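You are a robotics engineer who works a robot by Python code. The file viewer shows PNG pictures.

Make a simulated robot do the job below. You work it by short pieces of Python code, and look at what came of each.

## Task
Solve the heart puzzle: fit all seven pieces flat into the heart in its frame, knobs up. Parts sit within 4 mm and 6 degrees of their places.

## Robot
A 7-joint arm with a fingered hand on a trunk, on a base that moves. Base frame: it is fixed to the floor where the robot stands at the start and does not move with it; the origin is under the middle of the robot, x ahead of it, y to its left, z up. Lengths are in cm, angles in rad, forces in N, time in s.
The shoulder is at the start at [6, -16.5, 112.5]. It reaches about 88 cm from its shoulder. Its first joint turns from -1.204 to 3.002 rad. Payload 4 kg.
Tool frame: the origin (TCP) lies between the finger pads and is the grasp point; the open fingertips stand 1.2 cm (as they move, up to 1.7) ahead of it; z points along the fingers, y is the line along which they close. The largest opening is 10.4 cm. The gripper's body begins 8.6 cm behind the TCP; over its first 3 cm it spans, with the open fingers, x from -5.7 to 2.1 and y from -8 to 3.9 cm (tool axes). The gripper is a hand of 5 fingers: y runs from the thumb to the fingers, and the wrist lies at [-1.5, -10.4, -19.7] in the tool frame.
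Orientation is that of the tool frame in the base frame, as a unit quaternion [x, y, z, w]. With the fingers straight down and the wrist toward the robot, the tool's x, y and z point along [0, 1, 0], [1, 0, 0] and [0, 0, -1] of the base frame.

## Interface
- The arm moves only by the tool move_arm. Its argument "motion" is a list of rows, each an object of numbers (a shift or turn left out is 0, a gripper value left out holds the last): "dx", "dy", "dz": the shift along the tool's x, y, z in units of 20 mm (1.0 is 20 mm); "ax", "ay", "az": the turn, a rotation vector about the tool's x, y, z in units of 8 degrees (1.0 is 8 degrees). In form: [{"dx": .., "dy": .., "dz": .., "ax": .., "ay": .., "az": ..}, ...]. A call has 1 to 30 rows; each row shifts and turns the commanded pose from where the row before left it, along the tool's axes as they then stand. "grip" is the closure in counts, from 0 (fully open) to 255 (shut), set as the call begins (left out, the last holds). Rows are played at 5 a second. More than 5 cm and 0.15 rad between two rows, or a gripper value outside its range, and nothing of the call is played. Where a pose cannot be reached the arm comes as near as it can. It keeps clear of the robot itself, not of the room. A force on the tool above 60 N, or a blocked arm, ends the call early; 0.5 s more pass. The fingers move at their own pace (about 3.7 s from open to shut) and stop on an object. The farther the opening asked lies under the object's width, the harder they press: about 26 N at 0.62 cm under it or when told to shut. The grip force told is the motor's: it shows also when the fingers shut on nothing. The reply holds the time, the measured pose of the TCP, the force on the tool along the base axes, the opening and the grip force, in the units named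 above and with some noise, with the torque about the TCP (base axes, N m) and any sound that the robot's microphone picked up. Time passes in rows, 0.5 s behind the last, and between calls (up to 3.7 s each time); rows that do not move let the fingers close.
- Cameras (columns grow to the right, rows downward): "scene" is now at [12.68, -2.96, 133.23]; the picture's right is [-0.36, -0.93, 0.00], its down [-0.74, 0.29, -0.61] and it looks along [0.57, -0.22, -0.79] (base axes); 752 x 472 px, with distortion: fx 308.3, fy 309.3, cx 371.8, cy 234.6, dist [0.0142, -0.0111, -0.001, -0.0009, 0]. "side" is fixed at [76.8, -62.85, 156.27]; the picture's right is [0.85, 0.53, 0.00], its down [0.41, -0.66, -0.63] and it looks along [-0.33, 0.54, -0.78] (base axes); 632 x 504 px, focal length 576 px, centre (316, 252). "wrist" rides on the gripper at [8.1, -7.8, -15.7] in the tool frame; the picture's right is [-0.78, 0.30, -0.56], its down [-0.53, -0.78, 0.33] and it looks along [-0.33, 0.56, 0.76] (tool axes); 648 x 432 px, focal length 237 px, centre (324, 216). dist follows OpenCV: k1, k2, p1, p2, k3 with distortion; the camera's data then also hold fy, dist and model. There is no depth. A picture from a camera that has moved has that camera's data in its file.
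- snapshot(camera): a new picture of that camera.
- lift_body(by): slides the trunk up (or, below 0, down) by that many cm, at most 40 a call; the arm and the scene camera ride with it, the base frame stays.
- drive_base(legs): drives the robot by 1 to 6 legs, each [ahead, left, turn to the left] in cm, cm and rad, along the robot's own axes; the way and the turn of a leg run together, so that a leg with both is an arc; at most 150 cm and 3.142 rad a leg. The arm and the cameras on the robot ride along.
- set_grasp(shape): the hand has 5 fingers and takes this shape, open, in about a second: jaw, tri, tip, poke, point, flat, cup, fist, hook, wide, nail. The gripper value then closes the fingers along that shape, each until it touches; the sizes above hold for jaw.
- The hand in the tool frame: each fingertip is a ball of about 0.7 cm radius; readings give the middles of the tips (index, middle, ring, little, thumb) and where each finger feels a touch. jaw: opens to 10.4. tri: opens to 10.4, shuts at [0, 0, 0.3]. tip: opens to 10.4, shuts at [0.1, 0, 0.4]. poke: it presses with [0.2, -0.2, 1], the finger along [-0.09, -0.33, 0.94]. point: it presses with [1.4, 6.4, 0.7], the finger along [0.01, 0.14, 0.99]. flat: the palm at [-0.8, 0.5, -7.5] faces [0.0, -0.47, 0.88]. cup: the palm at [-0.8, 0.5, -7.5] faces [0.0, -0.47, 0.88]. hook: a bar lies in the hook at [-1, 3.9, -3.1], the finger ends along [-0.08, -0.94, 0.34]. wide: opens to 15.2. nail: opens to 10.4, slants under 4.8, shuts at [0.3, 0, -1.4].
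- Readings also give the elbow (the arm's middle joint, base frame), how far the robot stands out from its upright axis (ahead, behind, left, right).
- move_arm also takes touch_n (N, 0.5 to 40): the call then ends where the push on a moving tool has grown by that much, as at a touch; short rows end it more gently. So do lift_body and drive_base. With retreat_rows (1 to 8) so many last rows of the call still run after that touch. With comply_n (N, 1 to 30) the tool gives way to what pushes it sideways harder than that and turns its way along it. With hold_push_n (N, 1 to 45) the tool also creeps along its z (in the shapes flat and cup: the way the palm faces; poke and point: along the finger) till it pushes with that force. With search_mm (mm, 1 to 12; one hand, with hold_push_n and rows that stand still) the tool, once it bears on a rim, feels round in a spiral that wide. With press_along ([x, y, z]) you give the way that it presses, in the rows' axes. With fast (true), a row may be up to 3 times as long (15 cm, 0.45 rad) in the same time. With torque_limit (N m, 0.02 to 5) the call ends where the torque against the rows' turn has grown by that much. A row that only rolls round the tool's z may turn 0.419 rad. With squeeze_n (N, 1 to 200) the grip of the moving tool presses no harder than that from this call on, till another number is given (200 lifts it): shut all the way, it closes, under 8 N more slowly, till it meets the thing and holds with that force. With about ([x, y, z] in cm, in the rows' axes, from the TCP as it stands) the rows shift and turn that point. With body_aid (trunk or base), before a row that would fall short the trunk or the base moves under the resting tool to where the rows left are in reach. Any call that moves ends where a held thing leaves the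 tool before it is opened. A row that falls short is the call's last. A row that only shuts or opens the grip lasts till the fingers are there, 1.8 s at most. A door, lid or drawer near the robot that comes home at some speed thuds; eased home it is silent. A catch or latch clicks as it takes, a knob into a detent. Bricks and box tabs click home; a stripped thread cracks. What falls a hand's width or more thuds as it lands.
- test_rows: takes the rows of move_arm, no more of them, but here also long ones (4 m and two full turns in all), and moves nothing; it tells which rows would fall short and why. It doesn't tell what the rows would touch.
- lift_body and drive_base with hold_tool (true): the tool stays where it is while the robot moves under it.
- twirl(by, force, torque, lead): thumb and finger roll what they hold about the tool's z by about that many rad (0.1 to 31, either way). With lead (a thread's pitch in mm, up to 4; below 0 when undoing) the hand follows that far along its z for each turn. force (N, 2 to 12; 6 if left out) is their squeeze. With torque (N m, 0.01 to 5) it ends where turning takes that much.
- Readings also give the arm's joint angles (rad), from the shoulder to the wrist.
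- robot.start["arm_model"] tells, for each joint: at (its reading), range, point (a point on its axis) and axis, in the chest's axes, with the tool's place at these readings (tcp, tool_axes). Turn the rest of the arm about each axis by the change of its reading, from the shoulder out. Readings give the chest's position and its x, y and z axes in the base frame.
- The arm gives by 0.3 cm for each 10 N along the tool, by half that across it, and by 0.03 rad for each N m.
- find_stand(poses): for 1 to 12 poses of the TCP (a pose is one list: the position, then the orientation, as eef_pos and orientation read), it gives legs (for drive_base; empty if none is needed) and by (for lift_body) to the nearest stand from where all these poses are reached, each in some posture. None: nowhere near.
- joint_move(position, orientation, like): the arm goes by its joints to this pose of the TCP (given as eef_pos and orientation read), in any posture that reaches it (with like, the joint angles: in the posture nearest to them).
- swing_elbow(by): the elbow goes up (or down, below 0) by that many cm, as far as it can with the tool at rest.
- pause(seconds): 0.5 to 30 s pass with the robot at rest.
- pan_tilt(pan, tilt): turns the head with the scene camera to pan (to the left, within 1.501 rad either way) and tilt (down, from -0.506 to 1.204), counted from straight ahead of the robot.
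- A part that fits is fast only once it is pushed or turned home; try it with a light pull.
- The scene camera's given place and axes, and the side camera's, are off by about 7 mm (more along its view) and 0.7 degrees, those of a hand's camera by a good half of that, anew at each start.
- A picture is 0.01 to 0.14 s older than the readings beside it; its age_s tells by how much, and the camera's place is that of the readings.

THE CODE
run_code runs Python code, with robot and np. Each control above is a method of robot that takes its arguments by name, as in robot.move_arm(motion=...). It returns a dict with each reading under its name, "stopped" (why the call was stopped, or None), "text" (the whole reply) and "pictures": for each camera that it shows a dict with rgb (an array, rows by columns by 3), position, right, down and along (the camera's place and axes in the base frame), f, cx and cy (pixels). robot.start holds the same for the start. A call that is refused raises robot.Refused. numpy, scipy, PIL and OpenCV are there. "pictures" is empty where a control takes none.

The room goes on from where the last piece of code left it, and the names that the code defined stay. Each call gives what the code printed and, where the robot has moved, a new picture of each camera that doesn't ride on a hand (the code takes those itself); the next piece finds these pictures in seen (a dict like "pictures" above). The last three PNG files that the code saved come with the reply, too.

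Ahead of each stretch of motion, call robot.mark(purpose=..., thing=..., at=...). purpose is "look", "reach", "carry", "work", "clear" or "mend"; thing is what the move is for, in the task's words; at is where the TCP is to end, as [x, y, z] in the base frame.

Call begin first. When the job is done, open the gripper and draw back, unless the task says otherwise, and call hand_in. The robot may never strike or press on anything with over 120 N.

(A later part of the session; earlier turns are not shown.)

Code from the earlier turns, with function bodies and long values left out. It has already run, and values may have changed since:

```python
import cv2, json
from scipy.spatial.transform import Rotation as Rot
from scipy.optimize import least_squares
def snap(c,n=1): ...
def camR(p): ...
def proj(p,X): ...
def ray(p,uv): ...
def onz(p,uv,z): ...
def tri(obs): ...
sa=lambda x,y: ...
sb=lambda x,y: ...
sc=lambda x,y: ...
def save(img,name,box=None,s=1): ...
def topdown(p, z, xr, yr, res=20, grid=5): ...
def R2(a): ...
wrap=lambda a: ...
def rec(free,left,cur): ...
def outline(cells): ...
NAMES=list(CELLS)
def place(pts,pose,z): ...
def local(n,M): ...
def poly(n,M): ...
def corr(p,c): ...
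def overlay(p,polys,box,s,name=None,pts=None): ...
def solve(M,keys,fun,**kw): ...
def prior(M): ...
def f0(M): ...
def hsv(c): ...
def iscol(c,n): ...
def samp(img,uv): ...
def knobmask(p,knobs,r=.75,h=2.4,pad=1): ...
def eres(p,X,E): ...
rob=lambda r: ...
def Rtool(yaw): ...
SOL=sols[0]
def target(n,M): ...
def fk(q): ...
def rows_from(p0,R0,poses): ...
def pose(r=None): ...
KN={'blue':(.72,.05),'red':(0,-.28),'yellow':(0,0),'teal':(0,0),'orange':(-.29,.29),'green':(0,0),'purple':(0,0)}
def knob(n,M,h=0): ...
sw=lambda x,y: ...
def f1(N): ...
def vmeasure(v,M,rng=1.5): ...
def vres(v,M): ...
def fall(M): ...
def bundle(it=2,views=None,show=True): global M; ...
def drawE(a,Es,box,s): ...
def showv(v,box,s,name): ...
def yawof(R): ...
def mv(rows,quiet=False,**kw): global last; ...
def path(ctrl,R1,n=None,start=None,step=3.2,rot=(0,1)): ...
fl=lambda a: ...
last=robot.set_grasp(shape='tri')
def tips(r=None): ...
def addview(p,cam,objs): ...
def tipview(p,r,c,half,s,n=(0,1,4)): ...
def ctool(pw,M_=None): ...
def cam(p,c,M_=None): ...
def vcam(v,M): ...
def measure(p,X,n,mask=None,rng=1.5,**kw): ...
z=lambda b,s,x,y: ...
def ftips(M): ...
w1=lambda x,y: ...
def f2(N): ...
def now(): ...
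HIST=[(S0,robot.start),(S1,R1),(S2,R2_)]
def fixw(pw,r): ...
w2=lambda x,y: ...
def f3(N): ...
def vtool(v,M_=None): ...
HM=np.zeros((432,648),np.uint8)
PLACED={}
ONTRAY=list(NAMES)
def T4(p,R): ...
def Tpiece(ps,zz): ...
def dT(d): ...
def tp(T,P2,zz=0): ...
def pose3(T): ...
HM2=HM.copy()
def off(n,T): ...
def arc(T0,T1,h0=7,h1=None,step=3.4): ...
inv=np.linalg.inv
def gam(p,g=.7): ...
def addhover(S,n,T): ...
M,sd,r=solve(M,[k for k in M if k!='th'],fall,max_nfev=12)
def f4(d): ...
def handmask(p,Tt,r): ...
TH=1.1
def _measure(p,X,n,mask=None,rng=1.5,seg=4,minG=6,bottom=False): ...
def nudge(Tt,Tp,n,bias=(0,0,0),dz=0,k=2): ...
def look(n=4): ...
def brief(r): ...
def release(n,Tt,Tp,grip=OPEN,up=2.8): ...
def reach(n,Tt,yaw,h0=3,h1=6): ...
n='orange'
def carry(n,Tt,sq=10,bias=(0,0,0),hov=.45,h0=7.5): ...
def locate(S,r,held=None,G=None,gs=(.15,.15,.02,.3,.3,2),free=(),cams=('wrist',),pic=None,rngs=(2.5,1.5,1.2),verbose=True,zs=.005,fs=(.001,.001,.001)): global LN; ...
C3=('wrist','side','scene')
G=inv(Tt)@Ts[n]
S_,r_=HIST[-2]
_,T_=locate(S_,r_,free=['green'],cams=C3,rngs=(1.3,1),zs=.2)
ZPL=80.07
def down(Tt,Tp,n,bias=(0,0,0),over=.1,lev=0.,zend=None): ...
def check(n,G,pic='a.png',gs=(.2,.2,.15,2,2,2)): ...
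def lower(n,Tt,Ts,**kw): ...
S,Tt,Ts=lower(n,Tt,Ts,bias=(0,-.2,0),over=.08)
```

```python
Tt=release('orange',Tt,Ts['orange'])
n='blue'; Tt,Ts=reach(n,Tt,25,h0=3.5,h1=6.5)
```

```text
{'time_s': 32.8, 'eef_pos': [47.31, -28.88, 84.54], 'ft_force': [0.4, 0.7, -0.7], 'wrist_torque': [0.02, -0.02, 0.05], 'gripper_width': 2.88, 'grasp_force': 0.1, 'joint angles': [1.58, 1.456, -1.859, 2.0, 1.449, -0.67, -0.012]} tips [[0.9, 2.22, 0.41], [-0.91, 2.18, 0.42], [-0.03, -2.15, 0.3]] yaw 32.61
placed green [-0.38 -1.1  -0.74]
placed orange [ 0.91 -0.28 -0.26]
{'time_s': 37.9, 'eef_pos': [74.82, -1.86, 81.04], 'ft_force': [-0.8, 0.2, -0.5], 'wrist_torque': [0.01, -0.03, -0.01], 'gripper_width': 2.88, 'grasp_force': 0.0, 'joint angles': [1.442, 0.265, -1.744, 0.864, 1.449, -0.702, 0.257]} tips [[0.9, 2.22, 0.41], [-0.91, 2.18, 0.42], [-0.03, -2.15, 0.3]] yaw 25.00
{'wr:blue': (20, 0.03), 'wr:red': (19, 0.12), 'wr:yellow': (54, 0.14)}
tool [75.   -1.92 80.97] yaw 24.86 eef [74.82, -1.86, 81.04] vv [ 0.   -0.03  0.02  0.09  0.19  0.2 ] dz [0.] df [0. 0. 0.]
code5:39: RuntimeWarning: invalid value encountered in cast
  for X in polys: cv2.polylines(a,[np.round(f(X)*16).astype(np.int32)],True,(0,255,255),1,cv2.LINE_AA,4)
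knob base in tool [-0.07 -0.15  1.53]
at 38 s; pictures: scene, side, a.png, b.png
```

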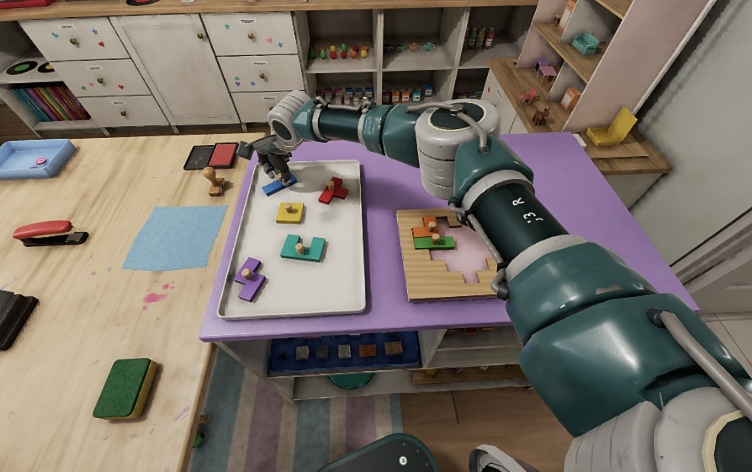

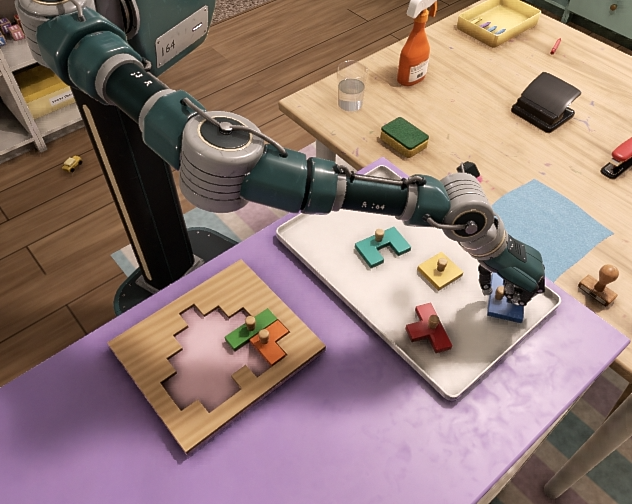

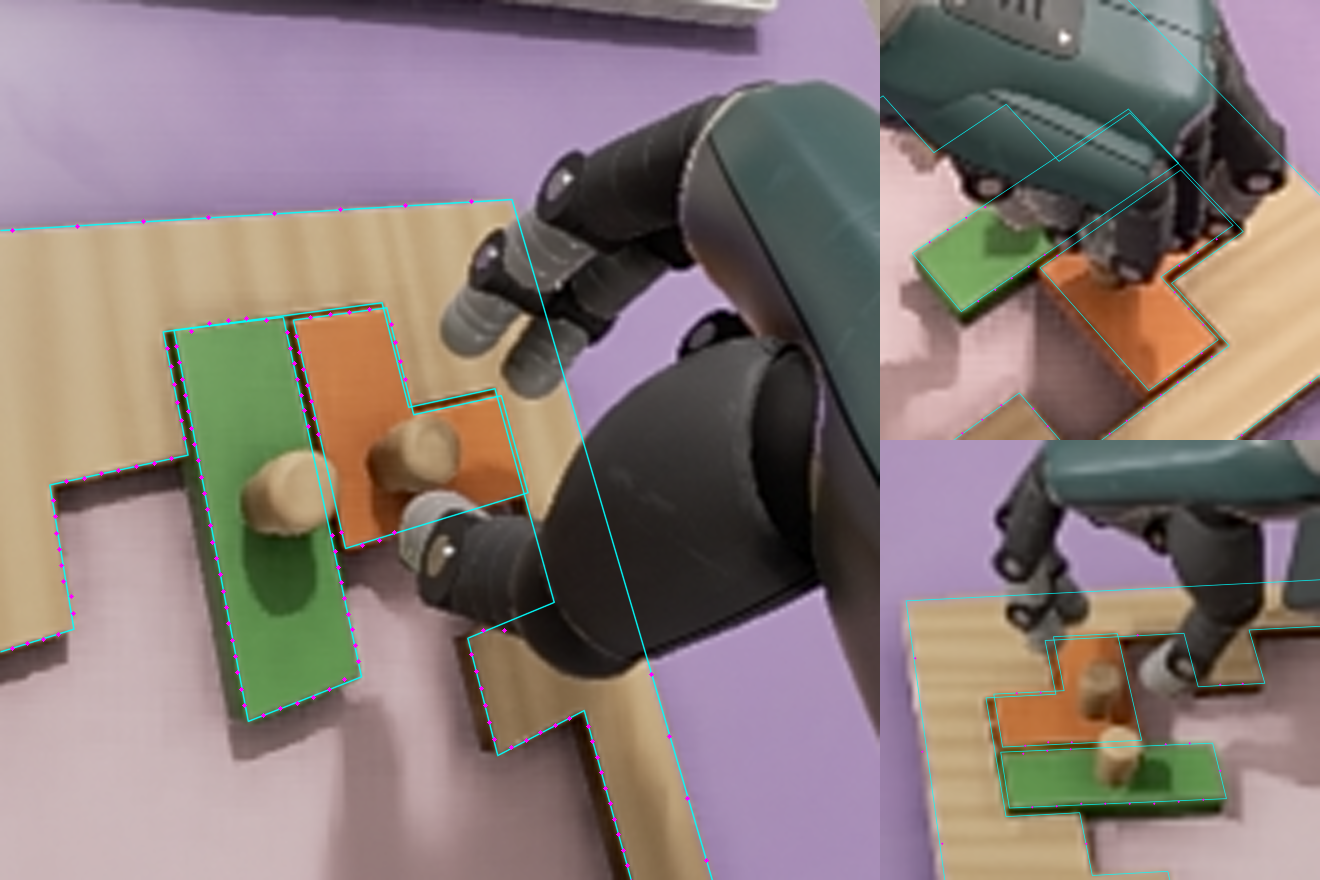

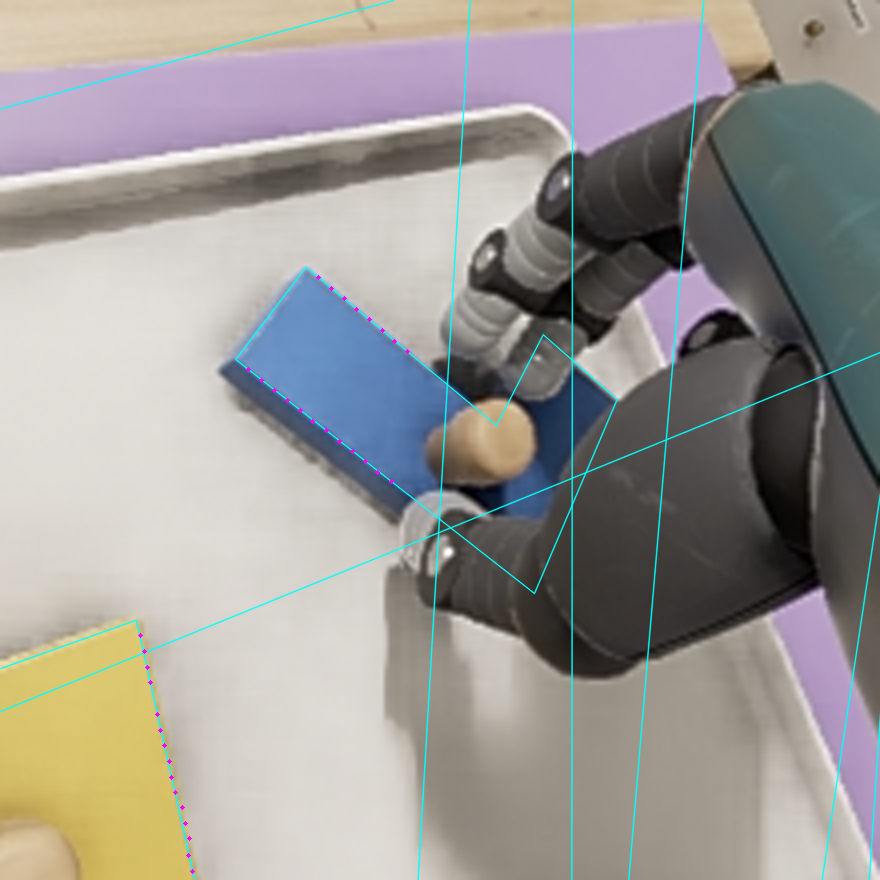

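```python
def proj(p,X):
    X=np.atleast_2d(X); c=(X-p['position'])@camR(p).T; zz=np.maximum(c[:,2],1.)
    x=c[:,0]/zz; y=c[:,1]/zz
    if 'dist' in p:
        k1,k2,p1,p2,k3=p['dist']; r2=np.minimum(x*x+y*y,3.5); k=1+k1*r2+k2*r2**2+k3*r2**3
        x,y=x*k+2*p1*x*y+p2*(r2+2*x*x), y*k+p1*(r2+2*y*y)+2*p2*x*y
    return np.c_[p['f']*x+p['cx'],p.get('fy',p['f'])*y+p['cy']]
from scipy.optimize import minimize
OWN={c:n for n in NAMES for c in SOL[n][0]}
CON=set()
for c,a in OWN.items():
    for d in((1,0),(-1,0),(0,1),(0,-1)):
        b=OWN.get((c[0]+d[0],c[1]+d[1]),'frame')
        if b!=a and (b=='frame' or a<b):
            for s in(-.5,.5): CON.add((a,b,d,(c[0]+d[0]/2-s*d[1],c[1]+d[1]/2+s*d[0])))
CON=list(CON)
def gaps(O):
    def disp(n,P):
        if n=='frame': return np.zeros(2)
        r=(np.array(P)-SOL[n][2])*28; return O[n][:2]+np.radians(O[n][2])*np.array([-r[1],r[0]])
    return np.array([(1.5 if b=='frame' else 1.8)+(disp(b,P)-disp(a,P))@d for a,b,d,P in CON])
def best(n):
    O={m:off(m,Tpiece(q,0)) for m,q in PLACED.items() if m!=n}; L=[m for m in NAMES if m not in O]
    un=lambda x:O|dict(zip(L,x.reshape(-1,3)))
    x=minimize(lambda x:np.log(np.exp(-4*gaps(un(x))).sum())+.03*x@x,np.zeros(3*len(L))).x; O2=un(x); g=gaps(O2); o={}
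    for (a,b,d,P),gg in zip(CON,g):
        if n in(a,b):
            k=(b,d) if a==n else (a,(-d[0],-d[1])); o[k]=round(float(min(o.get(k,9),gg)),1)
    print('plan',{m:O2[m].round(1).tolist() for m in L},'gaps',o); return O2[n]
B=best('blue')
S,Tt,Ts=carry('blue',Tt,bias=B,h0=8)
```

```text
plan {'blue': [0.0, -0.6, -0.3], 'red': [-0.0, -0.1, 0.0], 'yellow': [-0.1, 0.0, -0.0], 'teal': [0.4, -0.2, 0.0], 'purple': [-0.0, -0.0, -0.0]} gaps {('yellow', (1, 0)): 1.5, ('frame', (-1, 0)): 1.5, ('green', (-1, 0)): 2.2, ('red', (0, -1)): 1.1, ('green', (0, 1)): 0.8, ('frame', (0, -1)): 1.0, ('teal', (0, 1)): 2.2}
{'time_s': 40.0, 'eef_pos': [74.81, -1.86, 80.99], 'ft_force': [0.5, -0.4, -0.2], 'mean force': [0.0, -0.04, 0.1], 'wrist_torque': [-0.01, 0.0, -0.02], 'gripper_width': 0.75, 'grasp_force': 7.5, 'touch': [[0.48, 0.41, 0.19], [-0.59, 0.63, 0.32], None, None, [0.01, -0.87, 0.19]], 'joint angles': [1.442, 0.265, -1.744, 0.864, 1.447, -0.702, 0.257]} tips [[0.79, 0.71, 0.42], [-0.91, 0.96, 0.38], [0.07, -1.41, 0.16]] yaw 25.00
in hand [ 0.09 -0.4   1.24] turned -3.11 tilt [-0.9 -1.7]
{'time_s': 45.2, 'eef_pos': [41.04, -31.02, 82.73], 'ft_force': [0.0, 0.0, -0.2], 'wrist_torque': [0.02, 0.03, -0.03], 'gripper_width': 0.66, 'grasp_force': 10.0, 'touch': [[0.51, 0.52, 0.28], [-0.56, 0.65, 0.37], None, None, [-0.08, -0.71, 0.17]], 'joint angles': [1.538, 1.597, -1.941, 2.311, 0.684, -0.922, 1.147]} tips [[0.83, 0.55, 0.33], [-0.91, 0.96, 0.38], [0.04, -1.3, 0.3]] yaw -5.91
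{'wr:red': (18, 0.2), 'wr:teal': (23, 0.14), 'wr:green': (22, 0.06), 'wr:orange': (30, 0.18), 'wr:heart': (102, 0.12), 'wr:outer': (41, 0.09), 'si:green': (14, 0.24), 'si:orange': (14, 0.19), 'si:blue': (2, 0.06), 'si:heart': (57, 0.13), 'si:outer': (30, 0.04), 'si:bot': (3, 0.23), 'sc:green': (5, 0.33), 'sc:orange': (6, 0.22), 'sc:blue': (4, 0.2), 'sc:heart': (25, 0.18), 'sc:outer': (17, 0.11)}
tool [ 41.09 -31.2   82.59] yaw -6.09 eef [41.04, -31.02, 82.73] vv [ 0.01 -0.    0.06 -0.1   0.06 -0.01] dz [-0.008] df [ 0. -0.  0.]
g [ 0.    0.02  0.18  0.2  -0.94 -1.18] +- [0.05 0.06 0.08 1.93 1.43 0.97] z 81.55 tilt [-1.29 -0.36] bottom off [ 2.33  0.09 -1.49]
green [-0.34  0.02 -0.72]
orange [ 0.87 -0.26 -0.41]
blue [ 2.47 -0.13 -1.49]
in hand [ 0.08 -0.4   1.05]
at 45 s; pictures: scene, side, a.png, b.png
```

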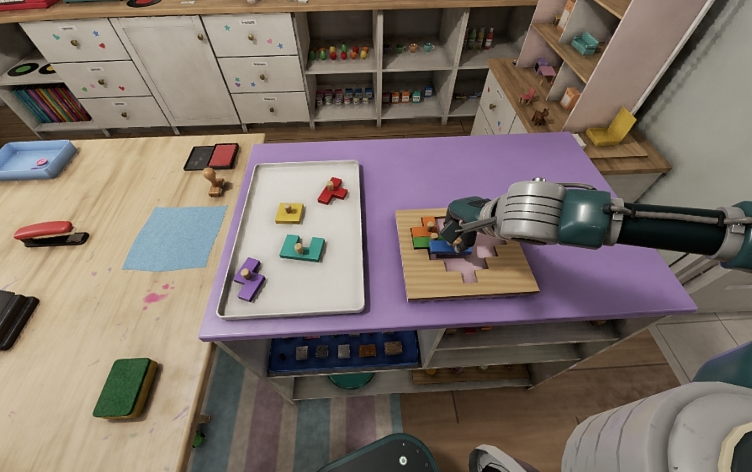

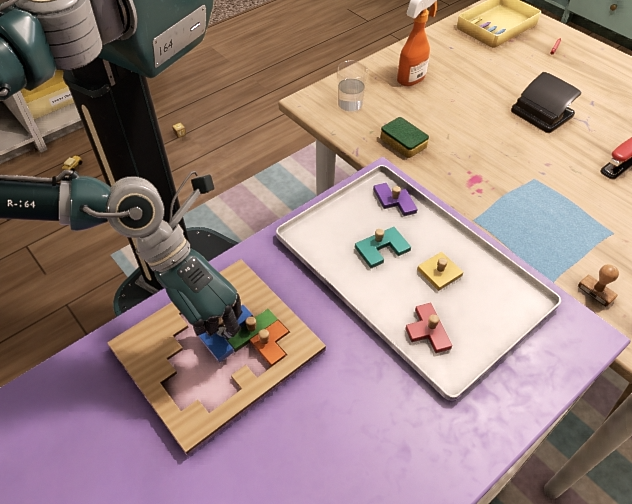

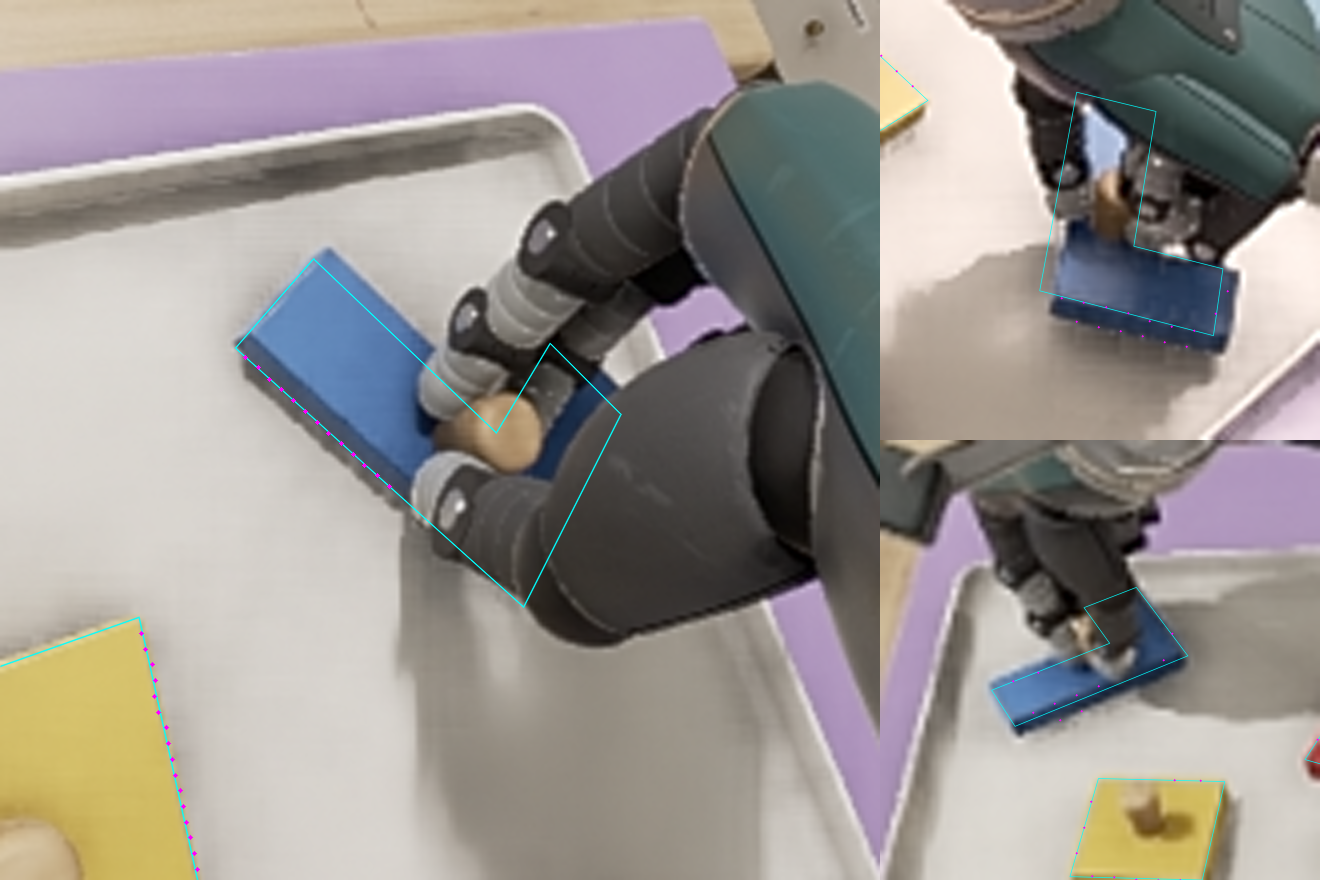

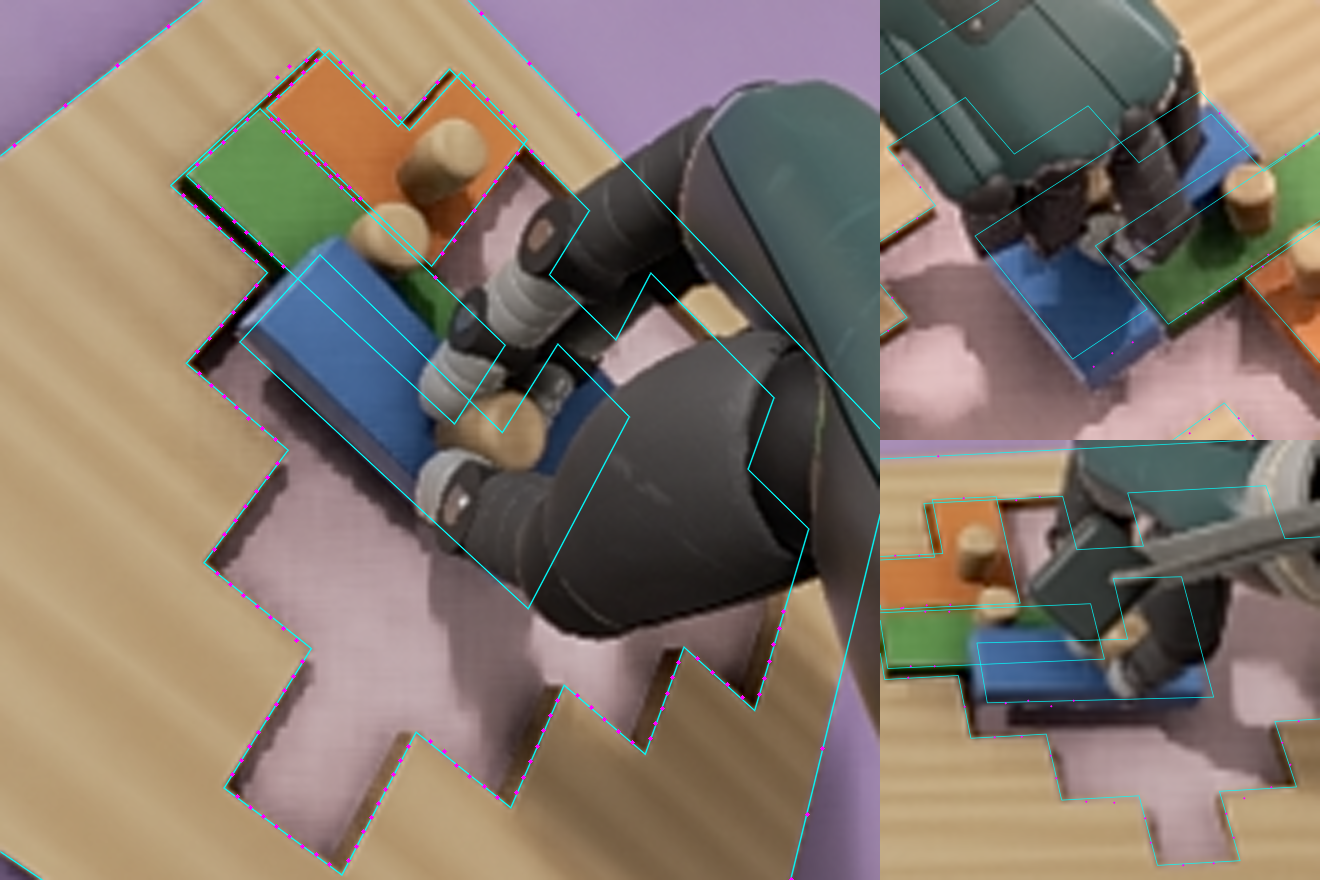

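```python
save(gam(S['side'])['rgb'],'a.png',(185,290,275,375),12)
save(gam(S['scene'])['rgb'],'b.png',(415,220,485,270),16)
save(gam(S['wrist'])['rgb'],'c.png',(250,195,375,310),9)
```

```text
at 45 s; pictures: a.png, b.png, c.png
```

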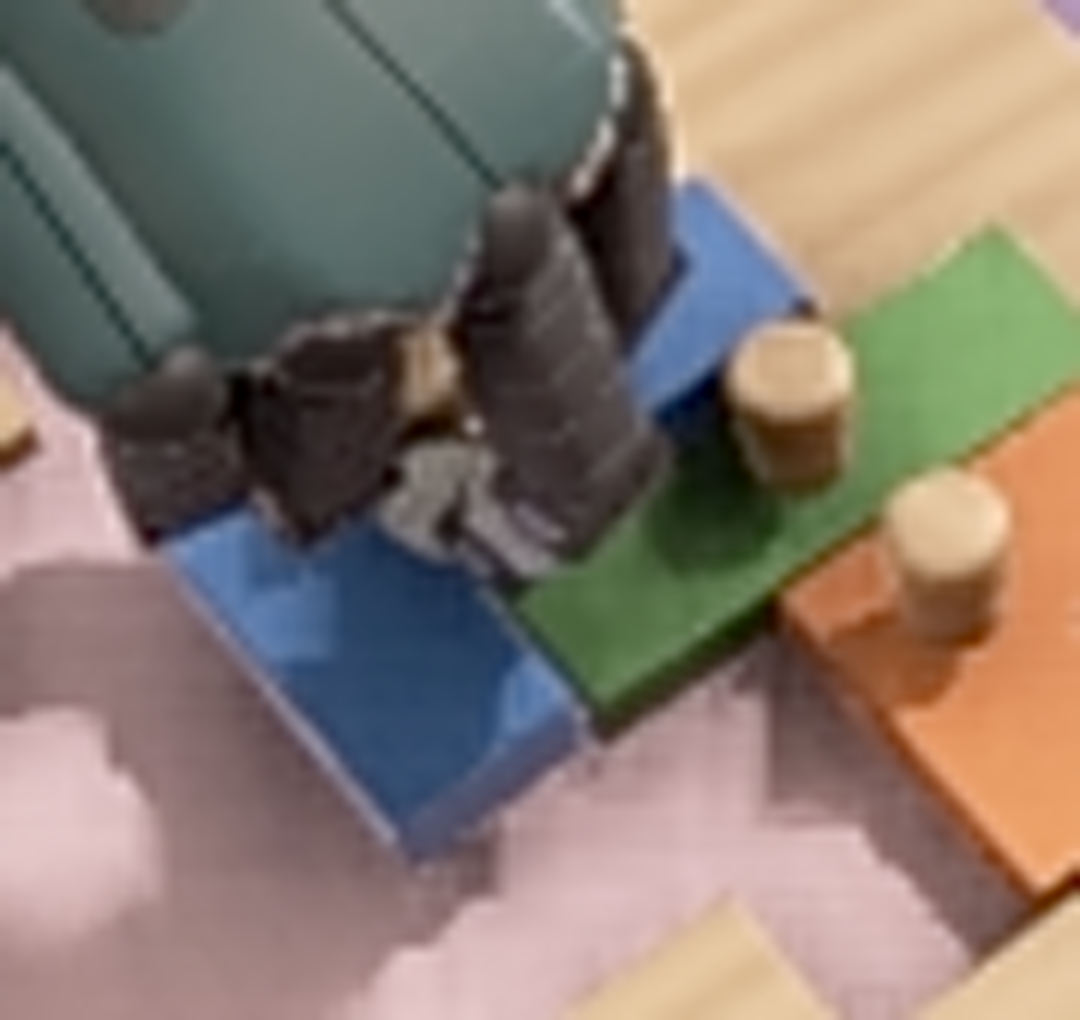

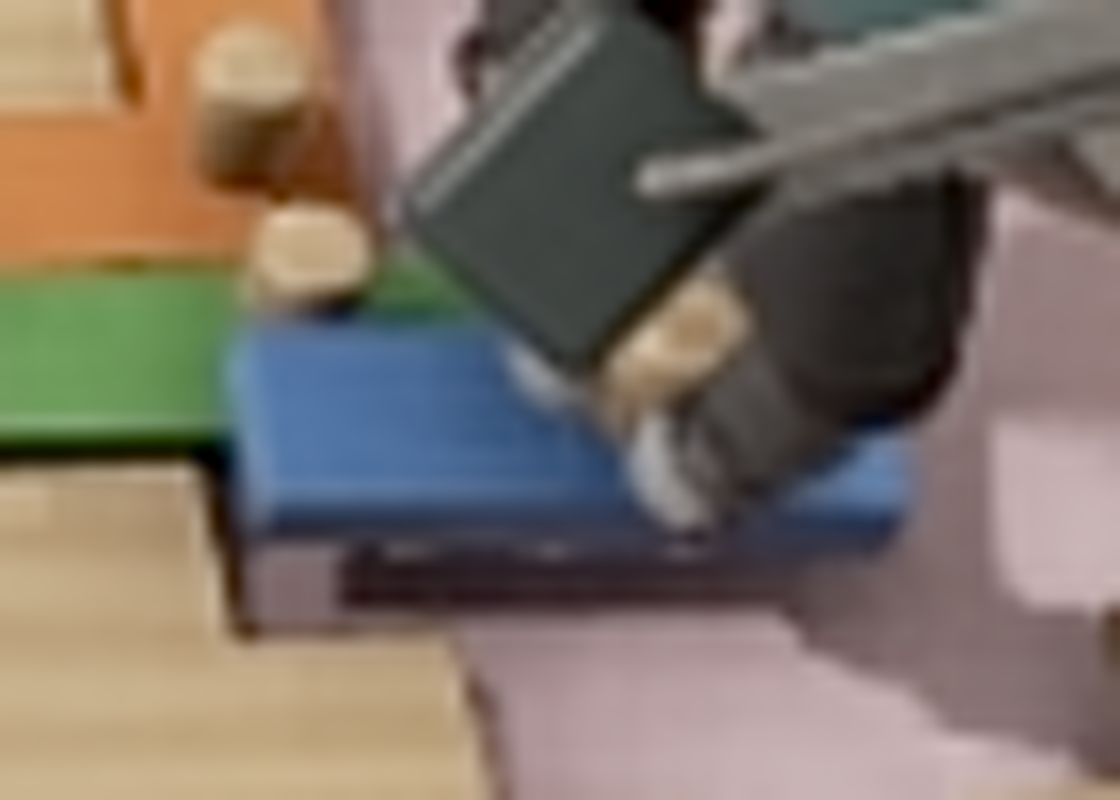

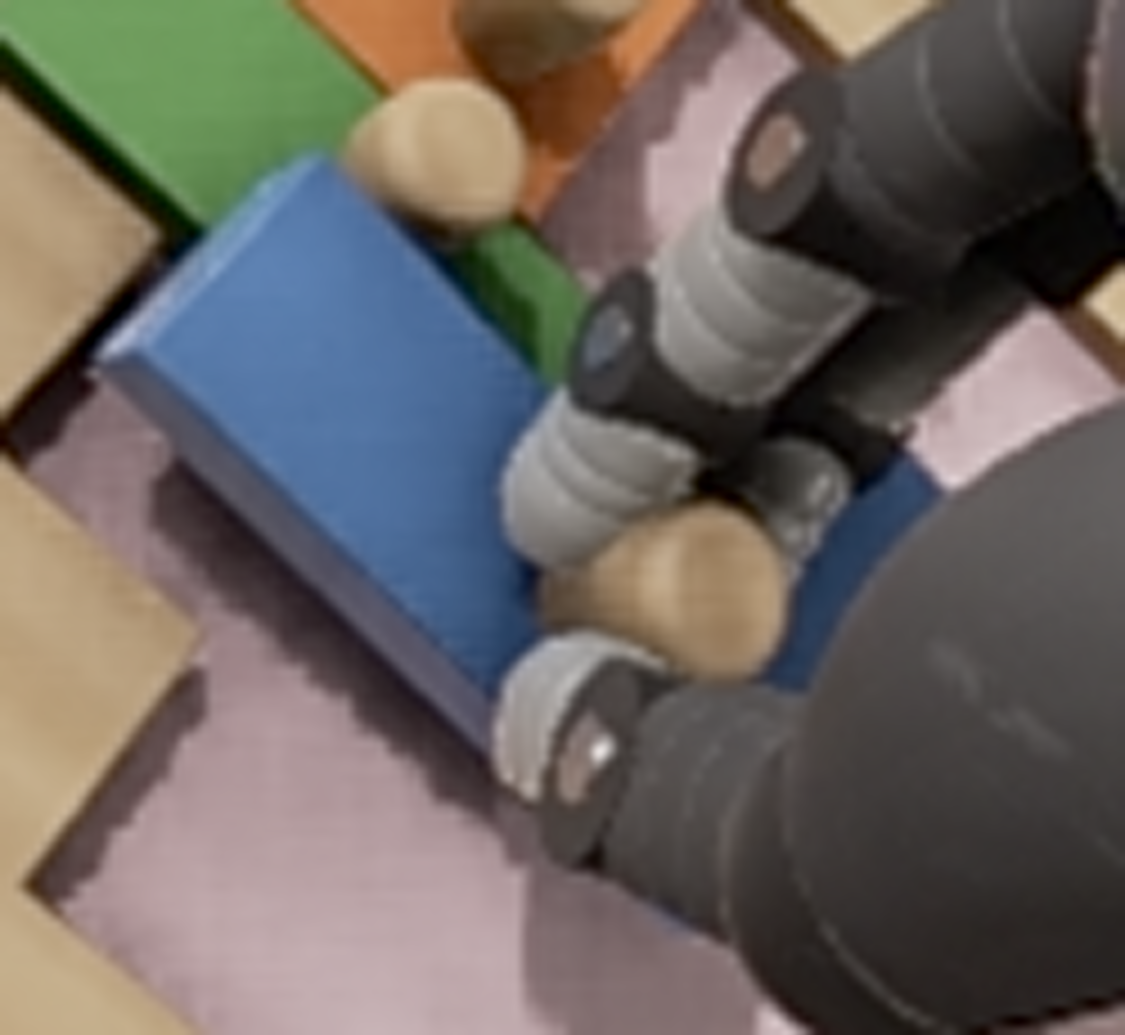

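```python
def pickfit(S,n,T,pk):
    v=dict(cam='wrist',p=S['wrist'],key='vv'); C={'wrist':vcam(v,LN),'side':cam(S['side'],'side'),'scene':corr(cam(S['scene'],'scene'),LN['vs'])}
    def f(d):
        Tn=T@dT(d); X=np.r_[tp(Tn,local(n,M)),tp(Tn,np.array([KN[n]]),2.05)]; o=[d/[1,1,1,15,15,15]]
        for c,us in pk.items():
            U=proj(C[c],X)
            for u in us: e=U-u; o.append(e[np.argmin((e**2).sum(1))]/.5)
        return np.concatenate(o)
    d=least_squares(f,np.zeros(6)).x; print(d.round(2),f(d)[6:].round(1)); return T@dT(d)
pk={'side':[z((185,290),12,*u) for u in[(697,172),(808,290),(570,690),(400,818)]],
'scene':[z((415,220),16,*u) for u in[(243,325),(275,497),(915,505)]],
'wrist':[z((250,195),9,*u) for u in[(140,350),(326,153),(706,590)]]}
Tn=pickfit(S,n,Ts[n],pk); print(off(n,Tn),Tn[2,3],np.degrees(Tn[:2,2]))
for m in PLACED: PLACED[m]=pose3(Ts[m])
Tt,Ts=locate(S,last,n,inv(Tt)@Tn,gs=(.2,.2,.25,2,2,2),free=list(PLACED),cams=C3,pic='b.png',rngs=(1.3,1,1))
for m in list(PLACED)+[n]: print(m,off(m,Ts[m]))
print((inv(Tt)@Ts[n]@np.r_[KN[n],0,1])[:3].round(2),np.degrees((inv(Tt)@Ts[n])[:2,2]),tp(Ts[n],local(n,M),-TH)[:,2]-ZPL)
```

```text
[-0.    0.58 -0.14  6.59  4.16  0.6 ] [-0.4  0.2  0.1 -0.1  0.1  0.  -0.7  0.4  0.5 -0.7 -0.   0.9 -0.2  0.
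 -0.3  0.  -0.6 -0.7  0.5  0. ]
[ 2.57  5.69 -0.56] 81.41981395600402 [-8.82673889 -2.14611948]
{'wr:red': (18, 0.21), 'wr:teal': (23, 0.15), 'wr:green': (22, 0.06), 'wr:orange': (30, 0.18), 'wr:blue': (15, 0.05), 'wr:heart': (102, 0.12), 'wr:outer': (41, 0.09), 'si:green': (14, 0.24), 'si:orange': (14, 0.19), 'si:blue': (7, 0.2), 'si:heart': (57, 0.13), 'si:outer': (30, 0.04), 'si:bot': (2, 1.39), 'sc:green': (5, 0.3), 'sc:orange': (6, 0.22), 'sc:blue': (4, 0.1), 'sc:heart': (25, 0.2), 'sc:outer': (16, 0.06), 'sc:bot': (3, 0.53)}
tool [ 41.09 -31.2   82.59] yaw -6.09 eef [41.04, -31.02, 82.73] vv [ 0.01 -0.01  0.06 -0.11  0.06 -0.01] dz [-0.008] df [ 0.    -0.001  0.   ]
g [-0.   -0.01  0.04 -2.78 -1.4  -0.5 ] +- [0.02 0.01 0.03 0.62 0.49 0.22] z 81.46 tilt [-5.77 -1.72] bottom off [ 1.92  6.5  -1.22]
green [-0.34  0.02 -0.72]
orange [ 0.87 -0.26 -0.41]
blue [ 2.57  5.54 -1.22]
[-0.04  0.16  1.17] [-2.31180027 -5.93800254] [ 0.4344546  -0.07059923  0.39125229  0.55178319  0.31271756  0.65724048]
at 45 s; pictures: b.png
```

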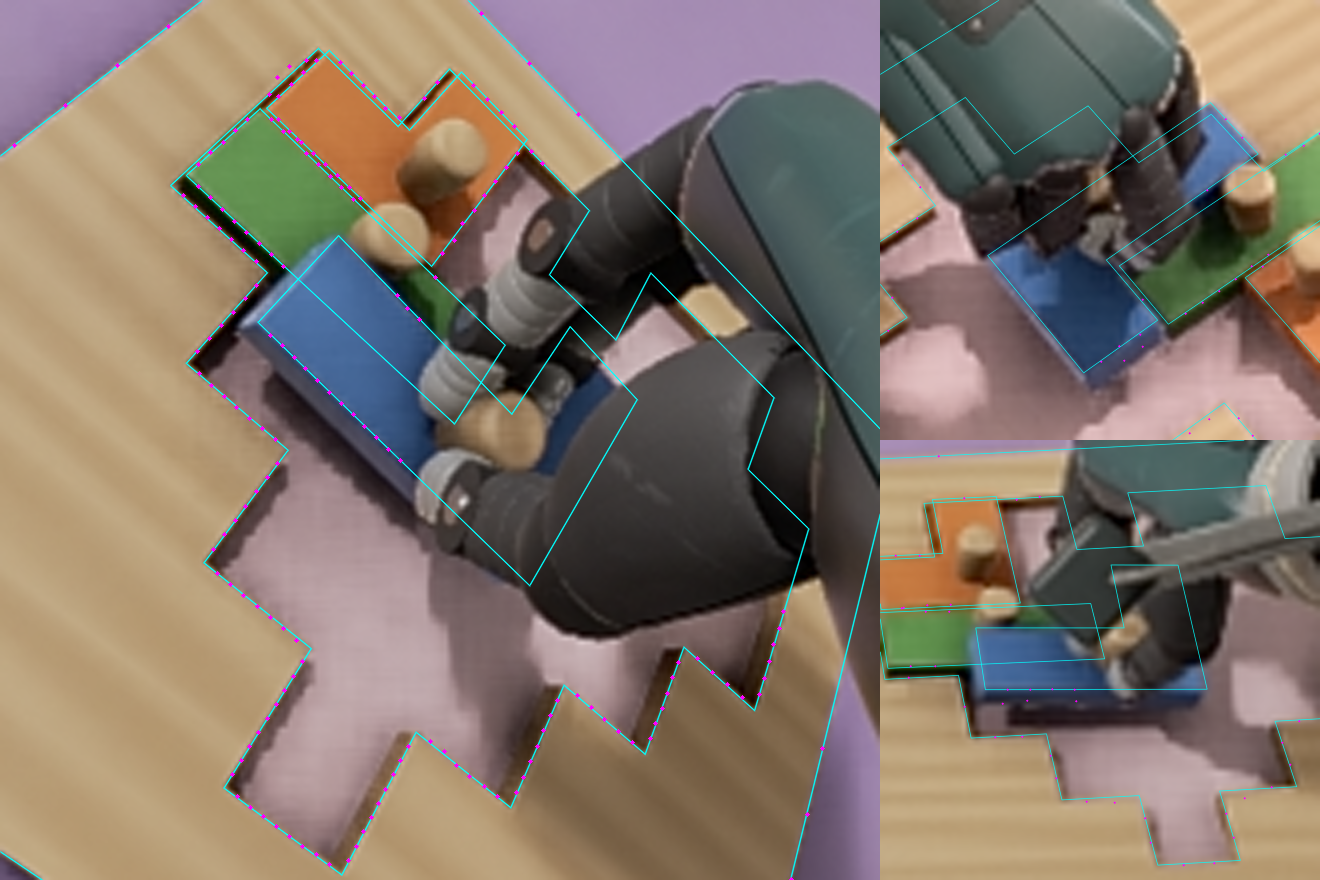

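```python
cv2.fillPoly(HM2,[np.array([z((250,195),9,*u) for u in [(800,590),(860,505),(915,445),(1025,320),(1075,385),(990,440),(890,530),(820,630),(800,675),(785,665)]]).round().astype(np.int32)],0)
def ring(T,n,r,h): t=np.linspace(0,2*np.pi,40); return tp(T,np.c_[r*np.cos(t),r*np.sin(t)]+KN[n],h)
pw=vcam(dict(cam='wrist',p=S['wrist'],key='vv'),LN); LNk=LN
box=np.array([255,205,370,305])
ims=[overlay(gam(pw),[tp(T,local(n,M)),ring(T,n,.7,2.0),tp(T,local(n,M),-TH)],box,6) for T in(Ts[n],Tn)]
S_,r_=HIST[-3]; ONTRAY.append(n); _,T_=locate(S_,r_,free=[n],cams=C3,verbose=False); ONTRAY.remove(n)
p_=vcam(dict(cam='wrist',p=S_['wrist'],key='vv'),LN); LN=LNk
save(np.hstack(ims),'a.png')
overlay(gam(p_),[tp(T_[n],local(n,M)),ring(T_[n],n,.7,2.0),tp(T_[n],local(n,M),-TH)],box,7,'b.png')
box=np.array([190,295,260,370])
save(np.hstack([overlay(gam(cam(S['side'],'side')),[tp(T,local(n,M)),ring(T,n,.7,2.0),tp(T,local(n,M),-TH)],box,10) for T in(Ts[n],Tn)]),'c.png')
```

```text
at 45 s; pictures: a.png, b.png, c.png
```

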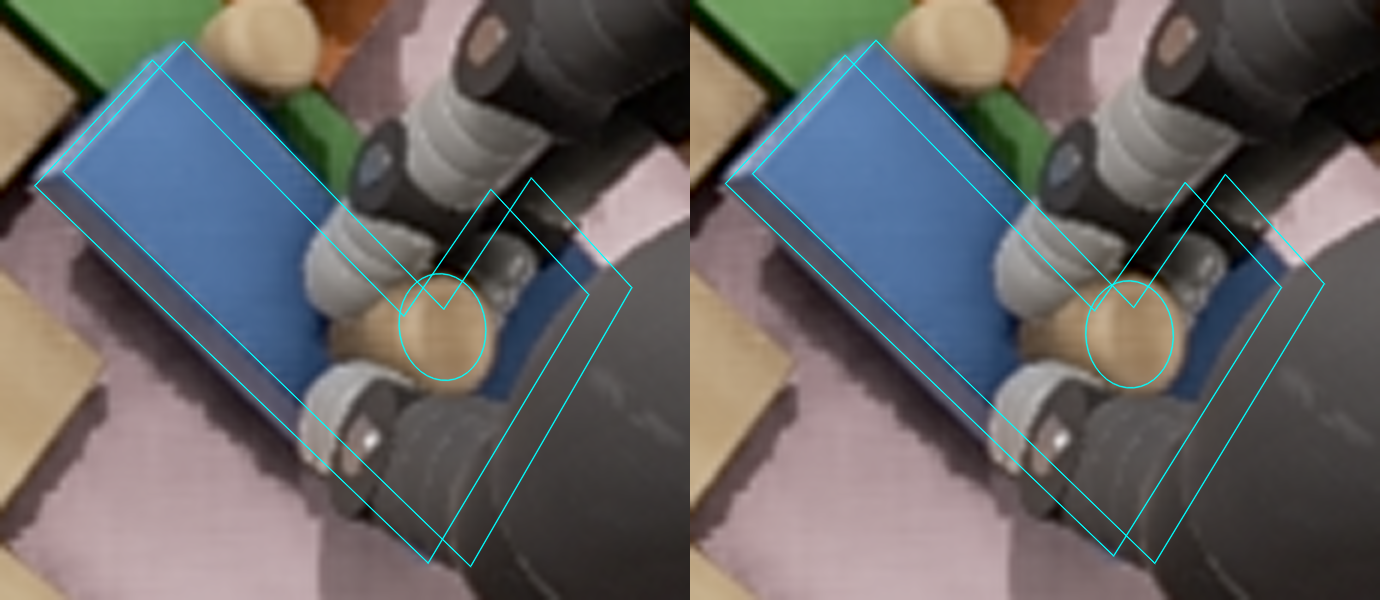

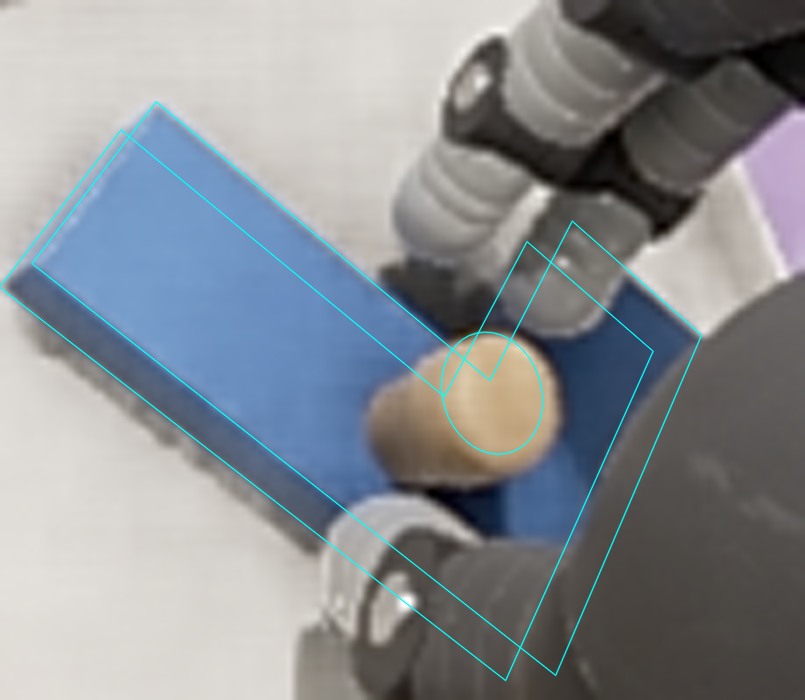

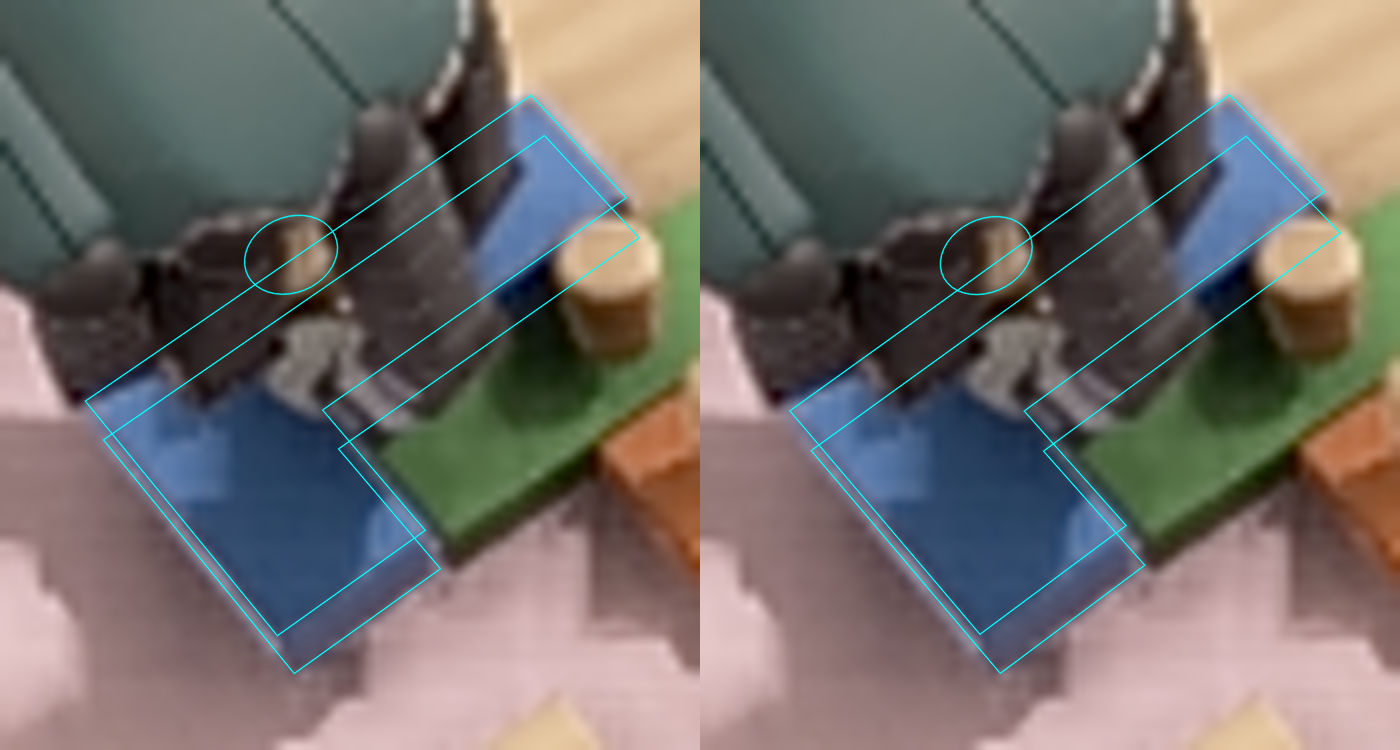

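```python
Tt,Ts=locate(S,last,n,inv(Tt)@Ts[n],gs=(.2,.2,.25,2,2,2),free=list(PLACED),cams=C3,rngs=(1.5,1.3,1))
def align(n,Tt,Tp,bias,lev=1.,hov=.2,k=3):
    t=target(n,M); t[:2]+=R2(np.radians(M['heart'][2]-90))@np.array(bias[:2])/10; t[2]+=bias[2]
    Tb=Tp@dT(np.r_[0,0,-TH,0,0,0]); R=Rot.from_rotvec(lev*np.cross(Tp[:3,2],[0,0,1])).as_matrix()@Tp[:3,:3]
    R=Rot.from_euler('z',wrap(t[2]-pose3(T4([0,0,0],R))[2]),degrees=True).as_matrix()@R
    T=T4([t[0],t[1],ZPL+hov],R)@inv(Tb)@Tt; print('aim',T[:3,3].round(2),'%.2f'%yawof(T))
    mv(path([T[:3,3]],T[:3,:3],n=k,start=(Tt[:3,3],Tt[:3,:3]))); return check(n,inv(Tt)@Tp)
B=best(n)
S,Tt,Ts=align(n,Tt,Ts[n],B,lev=.9,hov=.25)
```

```text
{'wr:red': (18, 0.21), 'wr:teal': (23, 0.15), 'wr:green': (22, 0.06), 'wr:orange': (30, 0.18), 'wr:blue': (14, 0.05), 'wr:heart': (102, 0.12), 'wr:outer': (41, 0.08), 'si:green': (14, 0.23), 'si:orange': (14, 0.19), 'si:blue': (7, 0.23), 'si:heart': (57, 0.13), 'si:outer': (30, 0.04), 'si:bot': (2, 1.29), 'sc:green': (5, 0.3), 'sc:orange': (6, 0.22), 'sc:blue': (4, 0.08), 'sc:heart': (25, 0.16), 'sc:outer': (17, 0.06), 'sc:bot': (3, 0.58)}
tool [ 41.09 -31.2   82.59] yaw -6.09 eef [41.04, -31.02, 82.73] vv [ 0.01 -0.01  0.06 -0.11  0.06 -0.01] dz [-0.008] df [ 0.    -0.001  0.   ]
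g [-0.   -0.01  0.02 -0.54 -0.31 -0.08] +- [0.02 0.02 0.03 0.68 0.51 0.23] z 81.47 tilt [-5.16 -1.62] bottom off [ 1.97  6.28 -1.32]
plan {'blue': [0.0, -0.0, -0.1], 'red': [0.0, 0.2, -0.0], 'yellow': [-0.1, 0.1, -0.0], 'teal': [0.3, -0.2, -0.0], 'purple': [-0.0, -0.0, -0.0]} gaps {('yellow', (1, 0)): 1.6, ('frame', (-1, 0)): 1.5, ('green', (-1, 0)): 2.1, ('red', (0, -1)): 1.5, ('green', (0, 1)): 1.3, ('frame', (0, -1)): 1.5, ('teal', (0, 1)): 1.7}
aim [ 40.75 -30.77  82.58] -4.86
{'time_s': 46.9, 'eef_pos': [40.66, -30.55, 82.74], 'ft_force': [0.2, -0.9, 0.1], 'wrist_torque': [0.0, -0.01, 0.01], 'gripper_width': 0.67, 'grasp_force': 9.9, 'touch': [[0.41, 0.47, 0.36], [-0.75, 0.61, 0.31], None, None, [0.0, -0.79, 0.24]], 'joint angles': [1.55, 1.553, -1.916, 2.295, 0.789, -0.995, 1.072]} tips [[0.93, 0.54, 0.35], [-1.08, 1.06, 0.48], [0.0, -1.24, 0.38]] yaw -4.61
{'wr:red': (9, 0.2), 'wr:green': (21, 0.08), 'wr:orange': (31, 0.14), 'wr:blue': (15, 0.09), 'wr:heart': (97, 0.1), 'wr:outer': (41, 0.06), 'wr:bot': (1, 1.46), 'si:green': (14, 0.24), 'si:orange': (14, 0.19), 'si:blue': (7, 0.2), 'si:heart': (58, 0.12), 'si:outer': (29, 0.05), 'sc:green': (5, 0.29), 'sc:orange': (6, 0.21), 'sc:blue': (6, 0.09), 'sc:heart': (23, 0.15), 'sc:outer': (17, 0.12), 'sc:bot': (3, 0.43)}
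tool [ 40.83 -30.75  82.62] yaw -4.71 eef [40.66, -30.55, 82.74] vv [ 0.11 -0.09  0.1  -0.08 -0.07  0.02] dz [-0.006] df [ 0. -0.  0.]
g [ 0.04  0.09 -0.14  2.06 -0.7  -1.87] +- [0.03 0.02 0.04 0.65 0.71 0.31] z 81.33 tilt [-2.52  1.04] bottom off [ 0.    2.06 -1.87]
green [-0.48  0.   -0.64]
orange [ 0.93 -0.22 -0.34]
blue [-0.04  1.53 -1.87]
at 47 s; pictures: scene, side, a.png
```

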